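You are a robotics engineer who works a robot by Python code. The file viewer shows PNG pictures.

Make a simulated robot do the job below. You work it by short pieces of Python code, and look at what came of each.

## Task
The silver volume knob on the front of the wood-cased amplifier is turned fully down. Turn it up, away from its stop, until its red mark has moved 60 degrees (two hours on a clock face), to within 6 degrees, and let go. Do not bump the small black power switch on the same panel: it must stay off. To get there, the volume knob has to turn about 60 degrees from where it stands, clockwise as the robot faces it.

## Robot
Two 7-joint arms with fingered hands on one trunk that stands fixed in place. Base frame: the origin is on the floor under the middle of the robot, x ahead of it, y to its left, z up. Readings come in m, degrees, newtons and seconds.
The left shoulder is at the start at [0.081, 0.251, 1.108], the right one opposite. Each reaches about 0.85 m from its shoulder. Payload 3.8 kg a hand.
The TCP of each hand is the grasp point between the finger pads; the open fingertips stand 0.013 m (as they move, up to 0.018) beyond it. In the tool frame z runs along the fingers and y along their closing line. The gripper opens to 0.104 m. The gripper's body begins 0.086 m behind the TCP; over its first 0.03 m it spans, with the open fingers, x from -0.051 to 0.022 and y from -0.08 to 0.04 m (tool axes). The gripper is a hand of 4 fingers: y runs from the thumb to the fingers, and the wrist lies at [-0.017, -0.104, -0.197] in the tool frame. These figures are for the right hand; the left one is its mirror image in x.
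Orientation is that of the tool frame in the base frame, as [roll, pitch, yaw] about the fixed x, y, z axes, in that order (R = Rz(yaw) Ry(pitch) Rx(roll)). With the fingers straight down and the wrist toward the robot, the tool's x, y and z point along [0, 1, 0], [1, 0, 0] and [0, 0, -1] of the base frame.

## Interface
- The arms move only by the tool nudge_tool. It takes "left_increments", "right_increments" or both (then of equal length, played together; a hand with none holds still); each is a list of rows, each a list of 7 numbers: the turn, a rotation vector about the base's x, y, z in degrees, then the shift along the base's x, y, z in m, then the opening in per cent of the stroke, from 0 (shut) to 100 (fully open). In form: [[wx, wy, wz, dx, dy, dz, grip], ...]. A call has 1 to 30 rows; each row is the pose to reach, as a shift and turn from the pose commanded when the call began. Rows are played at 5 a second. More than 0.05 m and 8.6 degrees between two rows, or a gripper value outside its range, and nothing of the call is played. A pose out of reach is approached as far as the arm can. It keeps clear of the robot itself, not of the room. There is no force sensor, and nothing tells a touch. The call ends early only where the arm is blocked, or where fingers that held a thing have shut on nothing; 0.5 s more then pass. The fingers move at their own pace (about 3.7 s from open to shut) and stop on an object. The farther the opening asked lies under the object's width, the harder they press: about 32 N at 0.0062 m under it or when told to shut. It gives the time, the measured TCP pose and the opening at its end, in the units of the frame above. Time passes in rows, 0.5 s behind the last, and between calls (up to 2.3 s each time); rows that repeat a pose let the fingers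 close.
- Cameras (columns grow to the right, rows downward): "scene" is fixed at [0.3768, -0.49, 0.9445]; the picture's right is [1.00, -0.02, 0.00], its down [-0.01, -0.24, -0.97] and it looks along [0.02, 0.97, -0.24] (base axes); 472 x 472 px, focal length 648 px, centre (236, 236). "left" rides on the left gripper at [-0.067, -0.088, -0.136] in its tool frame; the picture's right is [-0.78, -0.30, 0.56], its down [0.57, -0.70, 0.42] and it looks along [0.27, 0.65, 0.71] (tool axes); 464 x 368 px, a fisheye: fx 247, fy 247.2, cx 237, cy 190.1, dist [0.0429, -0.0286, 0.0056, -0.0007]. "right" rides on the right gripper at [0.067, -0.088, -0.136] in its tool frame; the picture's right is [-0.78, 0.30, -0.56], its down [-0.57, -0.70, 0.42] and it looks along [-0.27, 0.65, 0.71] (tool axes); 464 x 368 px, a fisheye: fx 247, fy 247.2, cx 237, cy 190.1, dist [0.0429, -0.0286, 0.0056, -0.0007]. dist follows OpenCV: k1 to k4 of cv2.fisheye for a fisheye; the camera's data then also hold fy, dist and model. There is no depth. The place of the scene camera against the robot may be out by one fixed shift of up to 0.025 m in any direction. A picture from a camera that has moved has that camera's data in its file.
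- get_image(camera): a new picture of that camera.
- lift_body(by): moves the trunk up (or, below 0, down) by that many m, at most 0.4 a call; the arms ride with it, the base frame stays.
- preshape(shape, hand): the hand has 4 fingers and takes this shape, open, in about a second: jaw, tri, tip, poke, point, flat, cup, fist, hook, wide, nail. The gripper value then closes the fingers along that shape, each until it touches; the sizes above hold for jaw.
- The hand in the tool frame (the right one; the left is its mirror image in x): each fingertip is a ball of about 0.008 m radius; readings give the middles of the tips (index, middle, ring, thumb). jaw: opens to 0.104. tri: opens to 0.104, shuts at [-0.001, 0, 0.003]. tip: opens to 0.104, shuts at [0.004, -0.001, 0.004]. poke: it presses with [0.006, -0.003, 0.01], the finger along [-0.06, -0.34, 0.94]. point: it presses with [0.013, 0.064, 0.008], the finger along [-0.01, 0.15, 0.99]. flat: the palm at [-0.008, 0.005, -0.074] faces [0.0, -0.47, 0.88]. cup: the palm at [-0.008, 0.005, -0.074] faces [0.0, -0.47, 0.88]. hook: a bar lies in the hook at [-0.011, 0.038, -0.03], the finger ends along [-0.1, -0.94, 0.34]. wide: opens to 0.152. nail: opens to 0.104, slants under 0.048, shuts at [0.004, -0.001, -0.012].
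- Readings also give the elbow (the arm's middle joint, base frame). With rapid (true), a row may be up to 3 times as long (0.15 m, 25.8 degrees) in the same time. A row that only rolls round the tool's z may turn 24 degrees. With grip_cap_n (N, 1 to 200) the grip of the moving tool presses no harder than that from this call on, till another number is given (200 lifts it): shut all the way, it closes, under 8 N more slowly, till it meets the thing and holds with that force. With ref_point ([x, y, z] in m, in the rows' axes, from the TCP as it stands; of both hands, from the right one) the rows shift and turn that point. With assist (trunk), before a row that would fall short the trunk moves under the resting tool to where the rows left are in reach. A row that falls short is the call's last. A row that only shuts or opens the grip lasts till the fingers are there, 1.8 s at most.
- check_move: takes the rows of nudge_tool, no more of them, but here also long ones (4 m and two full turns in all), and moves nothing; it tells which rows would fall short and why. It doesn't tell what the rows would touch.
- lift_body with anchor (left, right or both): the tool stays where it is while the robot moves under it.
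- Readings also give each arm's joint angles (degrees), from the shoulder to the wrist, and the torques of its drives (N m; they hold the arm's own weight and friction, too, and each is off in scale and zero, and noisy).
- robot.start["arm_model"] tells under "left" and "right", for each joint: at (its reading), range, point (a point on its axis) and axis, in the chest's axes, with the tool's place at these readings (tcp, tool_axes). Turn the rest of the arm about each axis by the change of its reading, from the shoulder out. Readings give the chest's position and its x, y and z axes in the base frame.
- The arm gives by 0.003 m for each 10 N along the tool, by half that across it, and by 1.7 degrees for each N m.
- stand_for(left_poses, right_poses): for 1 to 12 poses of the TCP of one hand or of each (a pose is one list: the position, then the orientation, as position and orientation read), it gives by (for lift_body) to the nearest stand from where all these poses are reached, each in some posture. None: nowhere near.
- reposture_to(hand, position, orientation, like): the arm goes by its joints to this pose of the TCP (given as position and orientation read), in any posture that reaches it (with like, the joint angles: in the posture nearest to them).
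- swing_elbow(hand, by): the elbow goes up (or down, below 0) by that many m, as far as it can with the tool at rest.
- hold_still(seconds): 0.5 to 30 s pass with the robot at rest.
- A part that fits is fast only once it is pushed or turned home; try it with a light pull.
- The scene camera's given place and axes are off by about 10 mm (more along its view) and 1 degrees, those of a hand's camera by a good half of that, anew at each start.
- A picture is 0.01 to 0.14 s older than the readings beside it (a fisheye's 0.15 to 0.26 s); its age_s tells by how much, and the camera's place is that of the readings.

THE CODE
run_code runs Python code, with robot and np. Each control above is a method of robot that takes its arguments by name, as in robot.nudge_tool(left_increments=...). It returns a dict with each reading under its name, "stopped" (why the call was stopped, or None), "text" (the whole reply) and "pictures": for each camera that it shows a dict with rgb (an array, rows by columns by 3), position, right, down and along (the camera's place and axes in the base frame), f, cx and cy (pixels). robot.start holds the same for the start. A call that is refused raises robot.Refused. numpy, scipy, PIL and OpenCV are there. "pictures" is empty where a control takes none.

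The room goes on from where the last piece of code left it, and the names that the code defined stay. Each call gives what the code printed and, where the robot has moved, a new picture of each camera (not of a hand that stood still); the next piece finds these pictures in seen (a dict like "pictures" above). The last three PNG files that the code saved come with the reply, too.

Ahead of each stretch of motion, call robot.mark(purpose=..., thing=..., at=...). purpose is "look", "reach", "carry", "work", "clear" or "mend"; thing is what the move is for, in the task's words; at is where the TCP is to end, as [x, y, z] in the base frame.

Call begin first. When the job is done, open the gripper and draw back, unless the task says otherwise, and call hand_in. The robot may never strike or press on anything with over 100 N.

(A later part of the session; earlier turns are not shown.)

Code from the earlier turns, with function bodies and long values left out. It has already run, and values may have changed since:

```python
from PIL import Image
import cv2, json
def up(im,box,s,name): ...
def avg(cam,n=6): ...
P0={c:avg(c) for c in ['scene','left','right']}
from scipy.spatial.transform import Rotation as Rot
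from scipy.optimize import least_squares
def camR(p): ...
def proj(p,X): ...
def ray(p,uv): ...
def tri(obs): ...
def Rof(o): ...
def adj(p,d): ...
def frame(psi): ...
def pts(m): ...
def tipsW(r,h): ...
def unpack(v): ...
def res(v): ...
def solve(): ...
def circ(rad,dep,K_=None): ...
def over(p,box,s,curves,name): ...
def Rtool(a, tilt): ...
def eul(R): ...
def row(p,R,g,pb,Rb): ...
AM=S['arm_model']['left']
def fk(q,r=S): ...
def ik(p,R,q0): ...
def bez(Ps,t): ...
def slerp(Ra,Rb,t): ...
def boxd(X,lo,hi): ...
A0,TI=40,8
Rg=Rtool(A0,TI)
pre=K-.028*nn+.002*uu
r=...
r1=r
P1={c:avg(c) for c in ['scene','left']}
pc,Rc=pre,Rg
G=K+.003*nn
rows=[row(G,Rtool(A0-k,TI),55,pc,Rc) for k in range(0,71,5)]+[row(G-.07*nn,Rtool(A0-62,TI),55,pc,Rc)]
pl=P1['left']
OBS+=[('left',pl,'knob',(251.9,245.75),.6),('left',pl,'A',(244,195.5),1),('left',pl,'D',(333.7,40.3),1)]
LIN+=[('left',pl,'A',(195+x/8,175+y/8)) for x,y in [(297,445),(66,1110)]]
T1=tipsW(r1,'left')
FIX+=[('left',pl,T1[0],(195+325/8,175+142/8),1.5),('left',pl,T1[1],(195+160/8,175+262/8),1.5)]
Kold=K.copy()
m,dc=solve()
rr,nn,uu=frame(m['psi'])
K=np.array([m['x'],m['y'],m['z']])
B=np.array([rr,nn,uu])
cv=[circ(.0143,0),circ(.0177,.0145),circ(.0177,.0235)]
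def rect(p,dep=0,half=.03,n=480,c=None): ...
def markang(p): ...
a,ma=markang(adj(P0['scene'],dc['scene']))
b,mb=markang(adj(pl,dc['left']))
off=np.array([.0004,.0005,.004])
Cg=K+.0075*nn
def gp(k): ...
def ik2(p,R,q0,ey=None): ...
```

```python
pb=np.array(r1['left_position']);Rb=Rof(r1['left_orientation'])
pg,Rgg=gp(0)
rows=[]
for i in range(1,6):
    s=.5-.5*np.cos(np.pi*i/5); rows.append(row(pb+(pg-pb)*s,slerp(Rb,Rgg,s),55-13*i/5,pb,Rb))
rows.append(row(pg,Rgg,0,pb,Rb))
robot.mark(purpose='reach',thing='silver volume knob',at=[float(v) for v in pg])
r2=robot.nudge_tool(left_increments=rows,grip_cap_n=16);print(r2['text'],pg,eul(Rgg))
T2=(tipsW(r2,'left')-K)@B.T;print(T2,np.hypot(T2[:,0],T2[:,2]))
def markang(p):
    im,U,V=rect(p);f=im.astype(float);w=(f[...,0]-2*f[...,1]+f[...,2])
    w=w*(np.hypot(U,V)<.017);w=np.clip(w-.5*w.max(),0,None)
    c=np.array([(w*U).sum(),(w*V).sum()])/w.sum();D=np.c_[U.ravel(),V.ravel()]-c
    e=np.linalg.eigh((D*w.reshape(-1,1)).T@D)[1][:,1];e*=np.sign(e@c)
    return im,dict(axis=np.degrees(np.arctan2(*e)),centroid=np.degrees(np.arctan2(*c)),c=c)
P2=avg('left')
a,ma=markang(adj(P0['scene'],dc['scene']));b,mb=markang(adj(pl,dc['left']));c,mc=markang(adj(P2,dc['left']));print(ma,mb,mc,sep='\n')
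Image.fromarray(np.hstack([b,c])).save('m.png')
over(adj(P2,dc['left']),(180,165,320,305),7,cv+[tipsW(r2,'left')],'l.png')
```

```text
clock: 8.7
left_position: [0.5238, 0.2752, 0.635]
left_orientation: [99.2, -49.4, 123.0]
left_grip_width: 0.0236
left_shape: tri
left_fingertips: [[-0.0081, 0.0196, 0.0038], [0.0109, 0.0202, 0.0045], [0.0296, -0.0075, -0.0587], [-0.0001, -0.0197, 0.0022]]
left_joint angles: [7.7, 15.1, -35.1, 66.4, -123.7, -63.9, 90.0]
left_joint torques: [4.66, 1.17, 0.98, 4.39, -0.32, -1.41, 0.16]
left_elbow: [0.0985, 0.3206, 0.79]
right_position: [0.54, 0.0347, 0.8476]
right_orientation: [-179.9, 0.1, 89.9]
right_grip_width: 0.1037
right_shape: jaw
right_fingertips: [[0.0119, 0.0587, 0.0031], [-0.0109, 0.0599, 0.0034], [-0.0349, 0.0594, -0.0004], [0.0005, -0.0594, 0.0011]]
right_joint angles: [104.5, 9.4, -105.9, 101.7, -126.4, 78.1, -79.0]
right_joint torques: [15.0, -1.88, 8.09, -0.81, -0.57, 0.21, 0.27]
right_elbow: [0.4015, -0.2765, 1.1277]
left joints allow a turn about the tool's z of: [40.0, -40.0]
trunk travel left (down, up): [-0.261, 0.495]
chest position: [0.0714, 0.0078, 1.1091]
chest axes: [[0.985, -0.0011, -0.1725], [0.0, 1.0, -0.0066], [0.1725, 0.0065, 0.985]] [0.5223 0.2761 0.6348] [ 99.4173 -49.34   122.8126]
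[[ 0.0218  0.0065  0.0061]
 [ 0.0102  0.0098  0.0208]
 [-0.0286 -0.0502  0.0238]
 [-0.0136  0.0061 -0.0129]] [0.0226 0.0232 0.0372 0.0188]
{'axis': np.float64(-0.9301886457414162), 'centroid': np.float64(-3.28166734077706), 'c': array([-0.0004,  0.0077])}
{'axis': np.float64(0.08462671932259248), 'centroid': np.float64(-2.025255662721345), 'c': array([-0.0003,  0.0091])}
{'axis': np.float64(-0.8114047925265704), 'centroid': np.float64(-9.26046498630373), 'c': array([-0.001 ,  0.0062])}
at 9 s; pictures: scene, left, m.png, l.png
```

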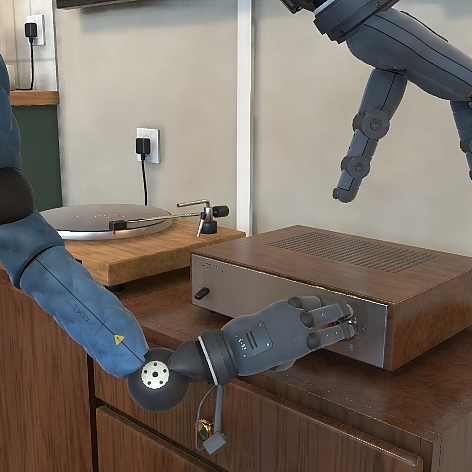

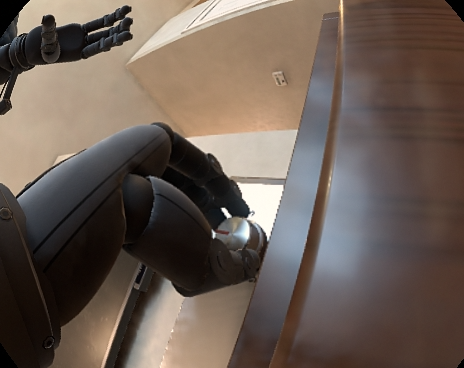

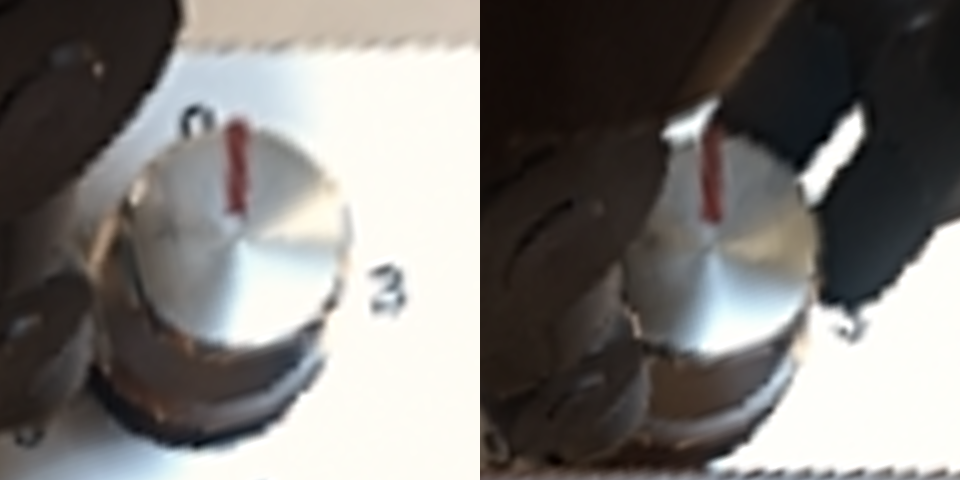

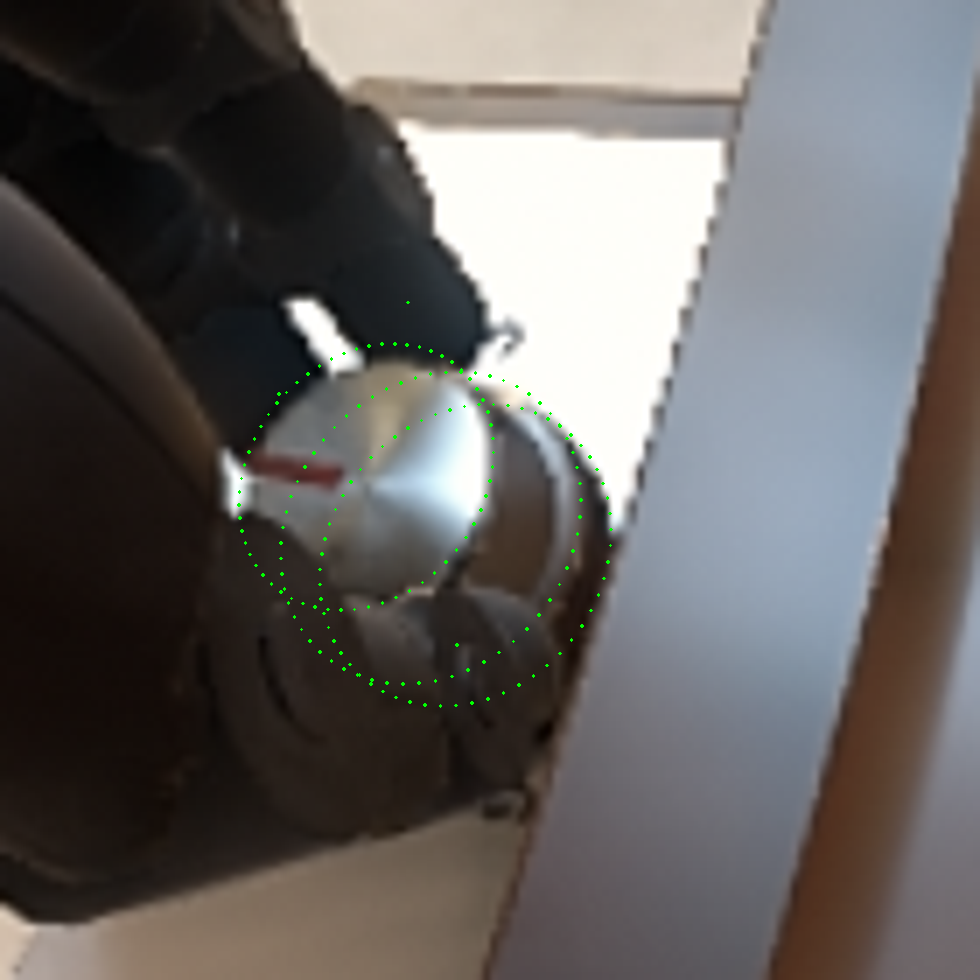

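```python
ax=K-.0008*rr-.0008*uu+.0075*nn
ref=ax-np.array(r2['left_position']);print(B@ref)
N=16
rows=[list(nn*60*(.5-.5*np.cos(np.pi*i/N)))+[0,0,0,0] for i in range(1,N+1)]
robot.mark(purpose='work',thing='silver volume knob',at=[float(v) for v in ax-Rot.from_rotvec(nn*np.pi/3).apply(ref)])
r3=robot.nudge_tool(left_increments=rows,ref_point=[float(v) for v in ref]);print(r3['text'])
print(B@np.degrees(Rot.from_matrix(Rof(r3['left_orientation'])@Rof(r2['left_orientation']).T).as_rotvec()))
P3=avg('left');P3s=avg('scene')
c,mc=markang(adj(P3,dc['left']));a,ma=markang(adj(P3s,dc['scene']));print(mc,ma)
Image.fromarray(np.hstack([a,c])).save('m.png')
over(adj(P3,dc['left']),(180,165,320,305),7,cv+[tipsW(r3,'left')],'l.png')
```

```text
[-0.002   0.0036 -0.0008]
clock: 12.1
left_position: [0.5215, 0.2763, 0.6347]
left_orientation: [-111.2, -68.9, -22.3]
left_grip_width: 0.0224
left_shape: tri
left_fingertips: [[-0.0077, 0.0181, 0.0046], [0.0118, 0.0185, 0.0037], [0.0297, -0.0052, -0.0642], [0.0, -0.0209, 0.0027]]
left_joint angles: [-0.4, 12.0, -22.8, 94.7, -65.5, -35.0, -21.0]
left_joint torques: [5.05, -0.46, 0.14, 5.68, -0.03, 0.41, 0.16]
left_elbow: [0.054, 0.3047, 0.787]
right_position: [0.5397, 0.0347, 0.8477]
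right_orientation: [-179.9, 0.1, 89.9]
right_grip_width: 0.1037
right_shape: jaw
right_fingertips: [[0.0119, 0.0587, 0.0031], [-0.0109, 0.0599, 0.0034], [-0.0349, 0.0594, -0.0004], [0.0005, -0.0594, 0.0011]]
right_joint angles: [104.4, 9.3, -106.0, 101.6, -126.5, 78.0, -79.1]
right_joint torques: [15.72, -1.33, 8.45, -0.76, -0.59, 0.25, 0.31]
right_elbow: [0.4015, -0.2765, 1.1277]
left joints allow a turn about the tool's z of: [150.0, -10.0]
trunk travel left (down, up): [-0.261, 0.495]
chest position: [0.0708, 0.0076, 1.1109]
chest axes: [[0.9852, -0.0011, -0.1714], [0.0, 1.0, -0.0065], [0.1714, 0.0064, 0.9852]]
[-0.0801 59.5824  0.0496]
{'axis': np.float64(58.243178191116336), 'centroid': np.float64(37.47030288778198), 'c': array([0.004 , 0.0052])} {'axis': np.float64(59.851973043210606), 'centroid': np.float64(138.71927818544955), 'c': array([ 0.0054, -0.0062])}
at 12 s; pictures: scene, left, m.png, l.png
```

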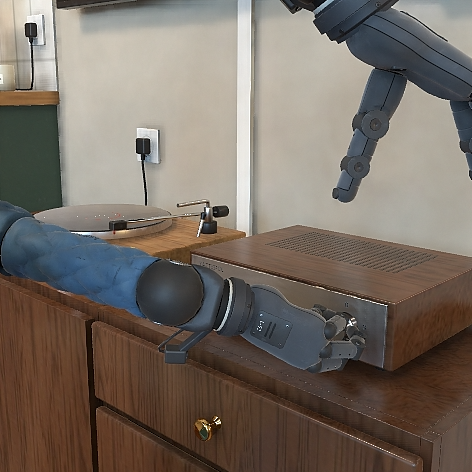

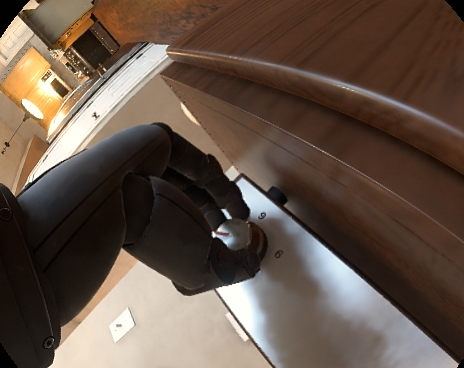

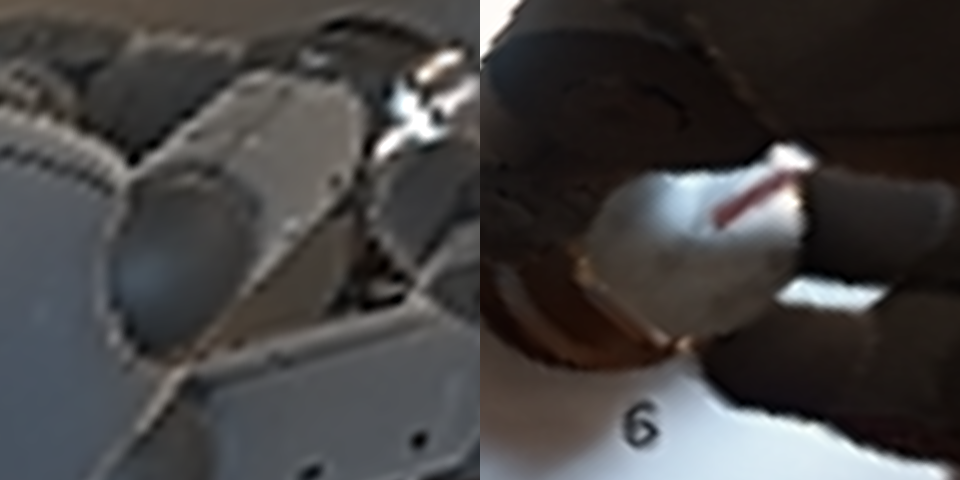

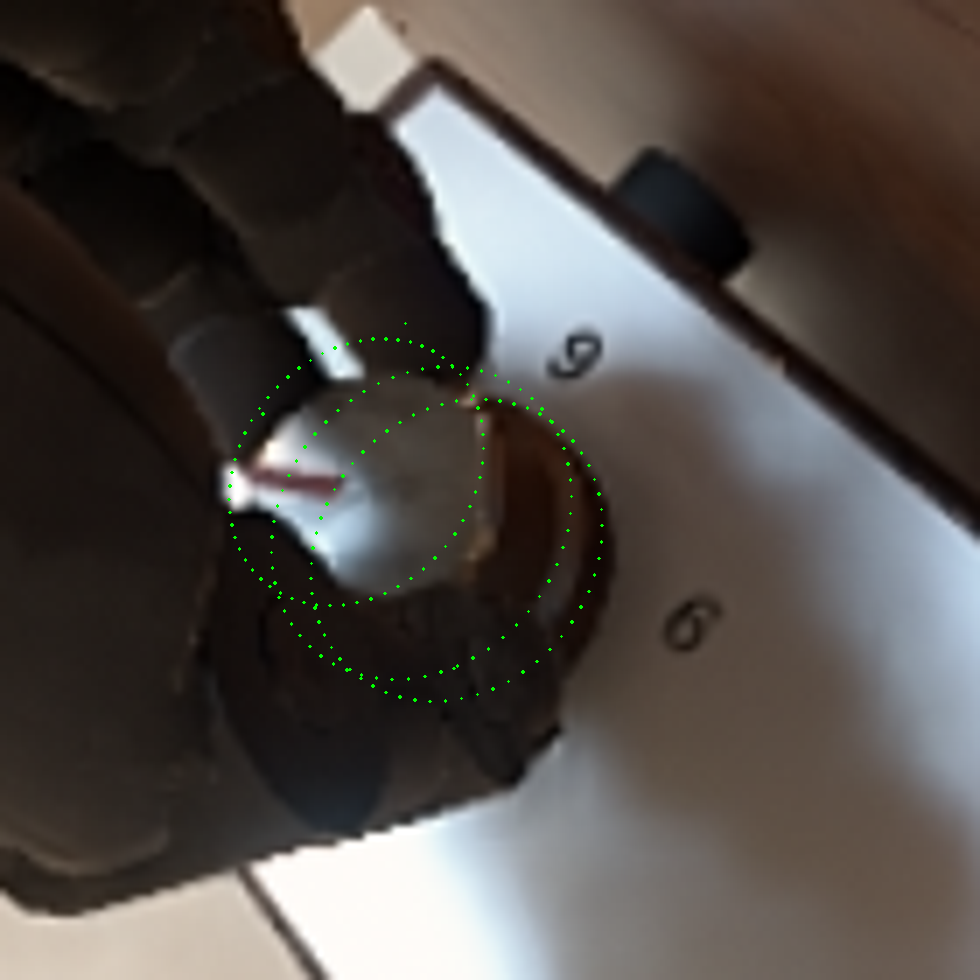

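```python
p3=np.array(r3['left_position'])
ctrl=[np.zeros(3),-.06*nn,-.11*nn+.025*uu]
rows=[[0,0,0,0,0,0,48]];N=8
for i in range(1,N+1):
    s=.5-.5*np.cos(np.pi*i/N); rows.append([0,0,0]+list(bez(ctrl,s))+[48+52*i/N])
c=robot.check_move(left_increments=rows)['text'];print(c)
if 'every row is in reach' in c:
    robot.mark(purpose='clear',thing='silver volume knob',at=[float(v) for v in p3+ctrl[-1]])
    r4=robot.nudge_tool(left_increments=rows);print(r4['text'])
    P4=avg('left');P4s=avg('scene')
    c,mc=markang(adj(P4,dc['left']));a,ma=markang(adj(P4s,dc['scene']));a0,m0=markang(adj(P0['scene'],dc['scene']));print(m0,ma,mc,sep='\n')
    Image.fromarray(np.hstack([a0,a,c])).save('m.png')
    up(np.vstack([P0['scene']['rgb'][215:385,170:472],P4s['rgb'][215:385,170:472]]),(0,0,302,340),3,'s.png')
```

```text
every row is in reach
left fingertips at the last pose, as now bent (base frame): [[0.457, 0.189, 0.644], [0.464, 0.186, 0.662], [0.409, 0.149, 0.697], [0.433, 0.213, 0.665]]
clock: 15.3
left_position: [0.4438, 0.1967, 0.6597]
left_orientation: [-111.2, -68.9, -22.3]
left_grip_width: 0.0935
left_shape: tri
left_fingertips: [[-0.0115, 0.059, 0.0018], [0.011, 0.0605, 0.0032], [0.0309, -0.0072, -0.0541], [0.0004, -0.06, 0.0009]]
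left_joint angles: [-6.8, 12.3, -37.7, 105.1, -72.3, -51.1, -19.4]
left_joint torques: [2.27, -3.27, 0.08, 6.27, -1.16, 0.11, 0.11]
left_elbow: [0.0163, 0.3024, 0.7928]
right_position: [0.54, 0.0347, 0.8475]
right_orientation: [-179.9, 0.1, 89.9]
right_grip_width: 0.1037
right_shape: jaw
right_fingertips: [[0.0119, 0.0587, 0.0031], [-0.0109, 0.0599, 0.0034], [-0.0349, 0.0594, -0.0004], [0.0005, -0.0594, 0.0011]]
right_joint angles: [104.4, 9.3, -106.0, 101.5, -126.5, 78.0, -79.1]
right_joint torques: [15.79, -1.45, 7.84, -0.57, -0.62, 0.23, 0.34]
right_elbow: [0.4015, -0.2765, 1.1277]
left joints allow a turn about the tool's z of: [120.0, -100.0]
trunk travel left (down, up): [-0.261, 0.495]
chest position: [0.0711, 0.0076, 1.1112]
chest axes: [[0.9852, -0.0011, -0.1714], [0.0, 1.0, -0.0065], [0.1714, 0.0064, 0.9852]]
{'axis': np.float64(-0.9301886457414162), 'centroid': np.float64(-3.28166734077706), 'c': array([-0.0004,  0.0077])}
{'axis': np.float64(58.11641464903716), 'centroid': np.float64(59.93001775973168), 'c': array([0.0067, 0.0039])}
{'axis': np.float64(55.85684413513108), 'centroid': np.float64(55.46803909607153), 'c': array([0.0065, 0.0045])}
at 20 s; pictures: scene, left, m.png, s.png
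```

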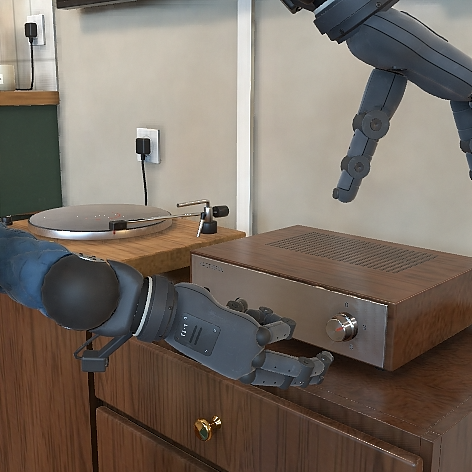

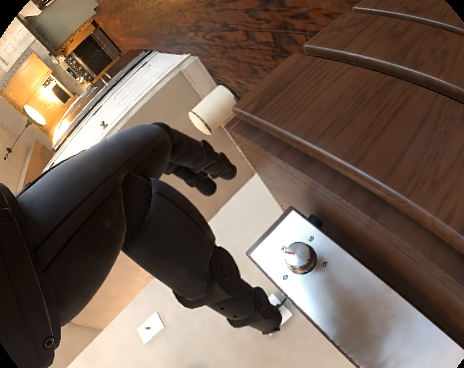

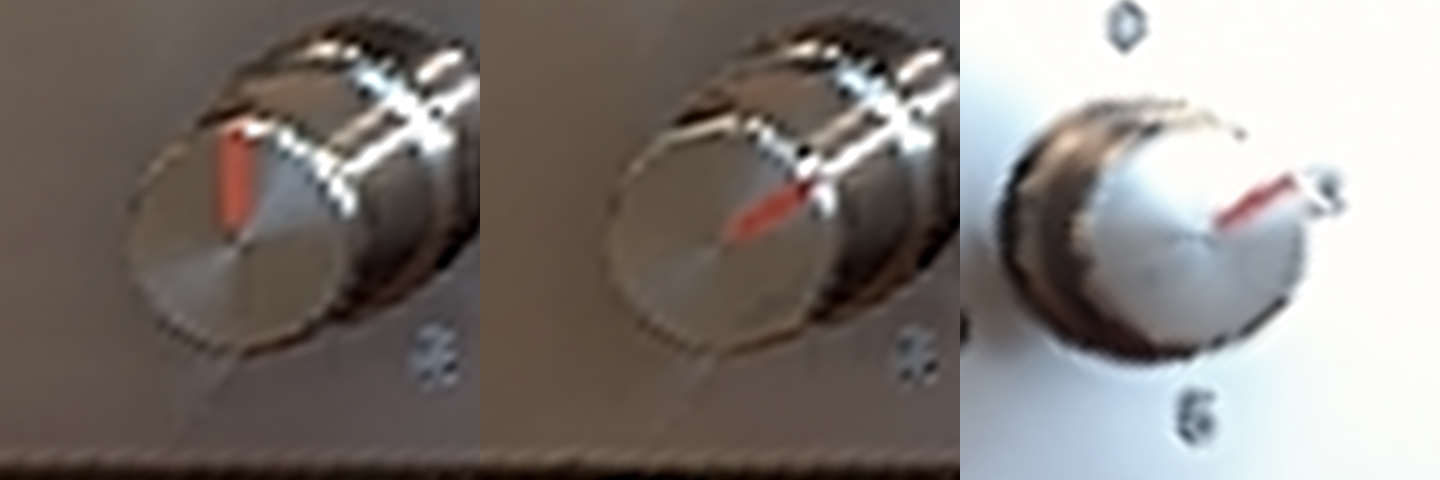

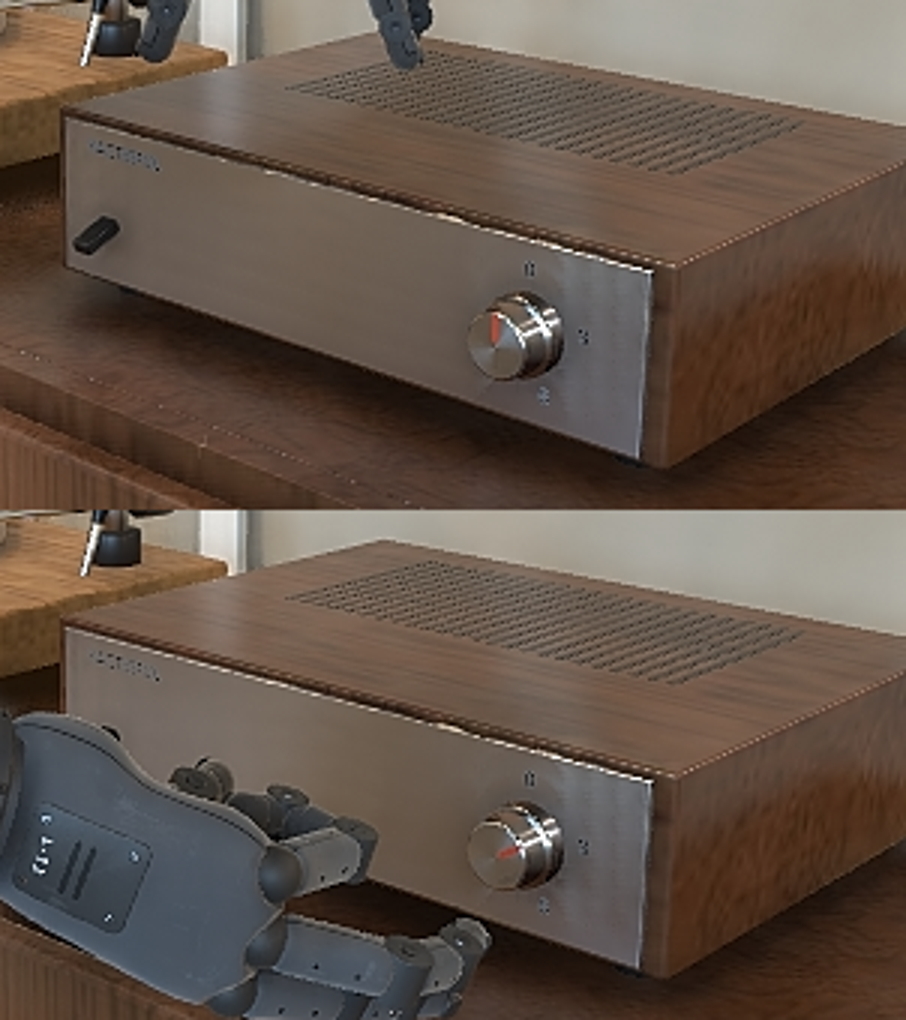

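Request:
hand_in()

```text
Handed in.
```

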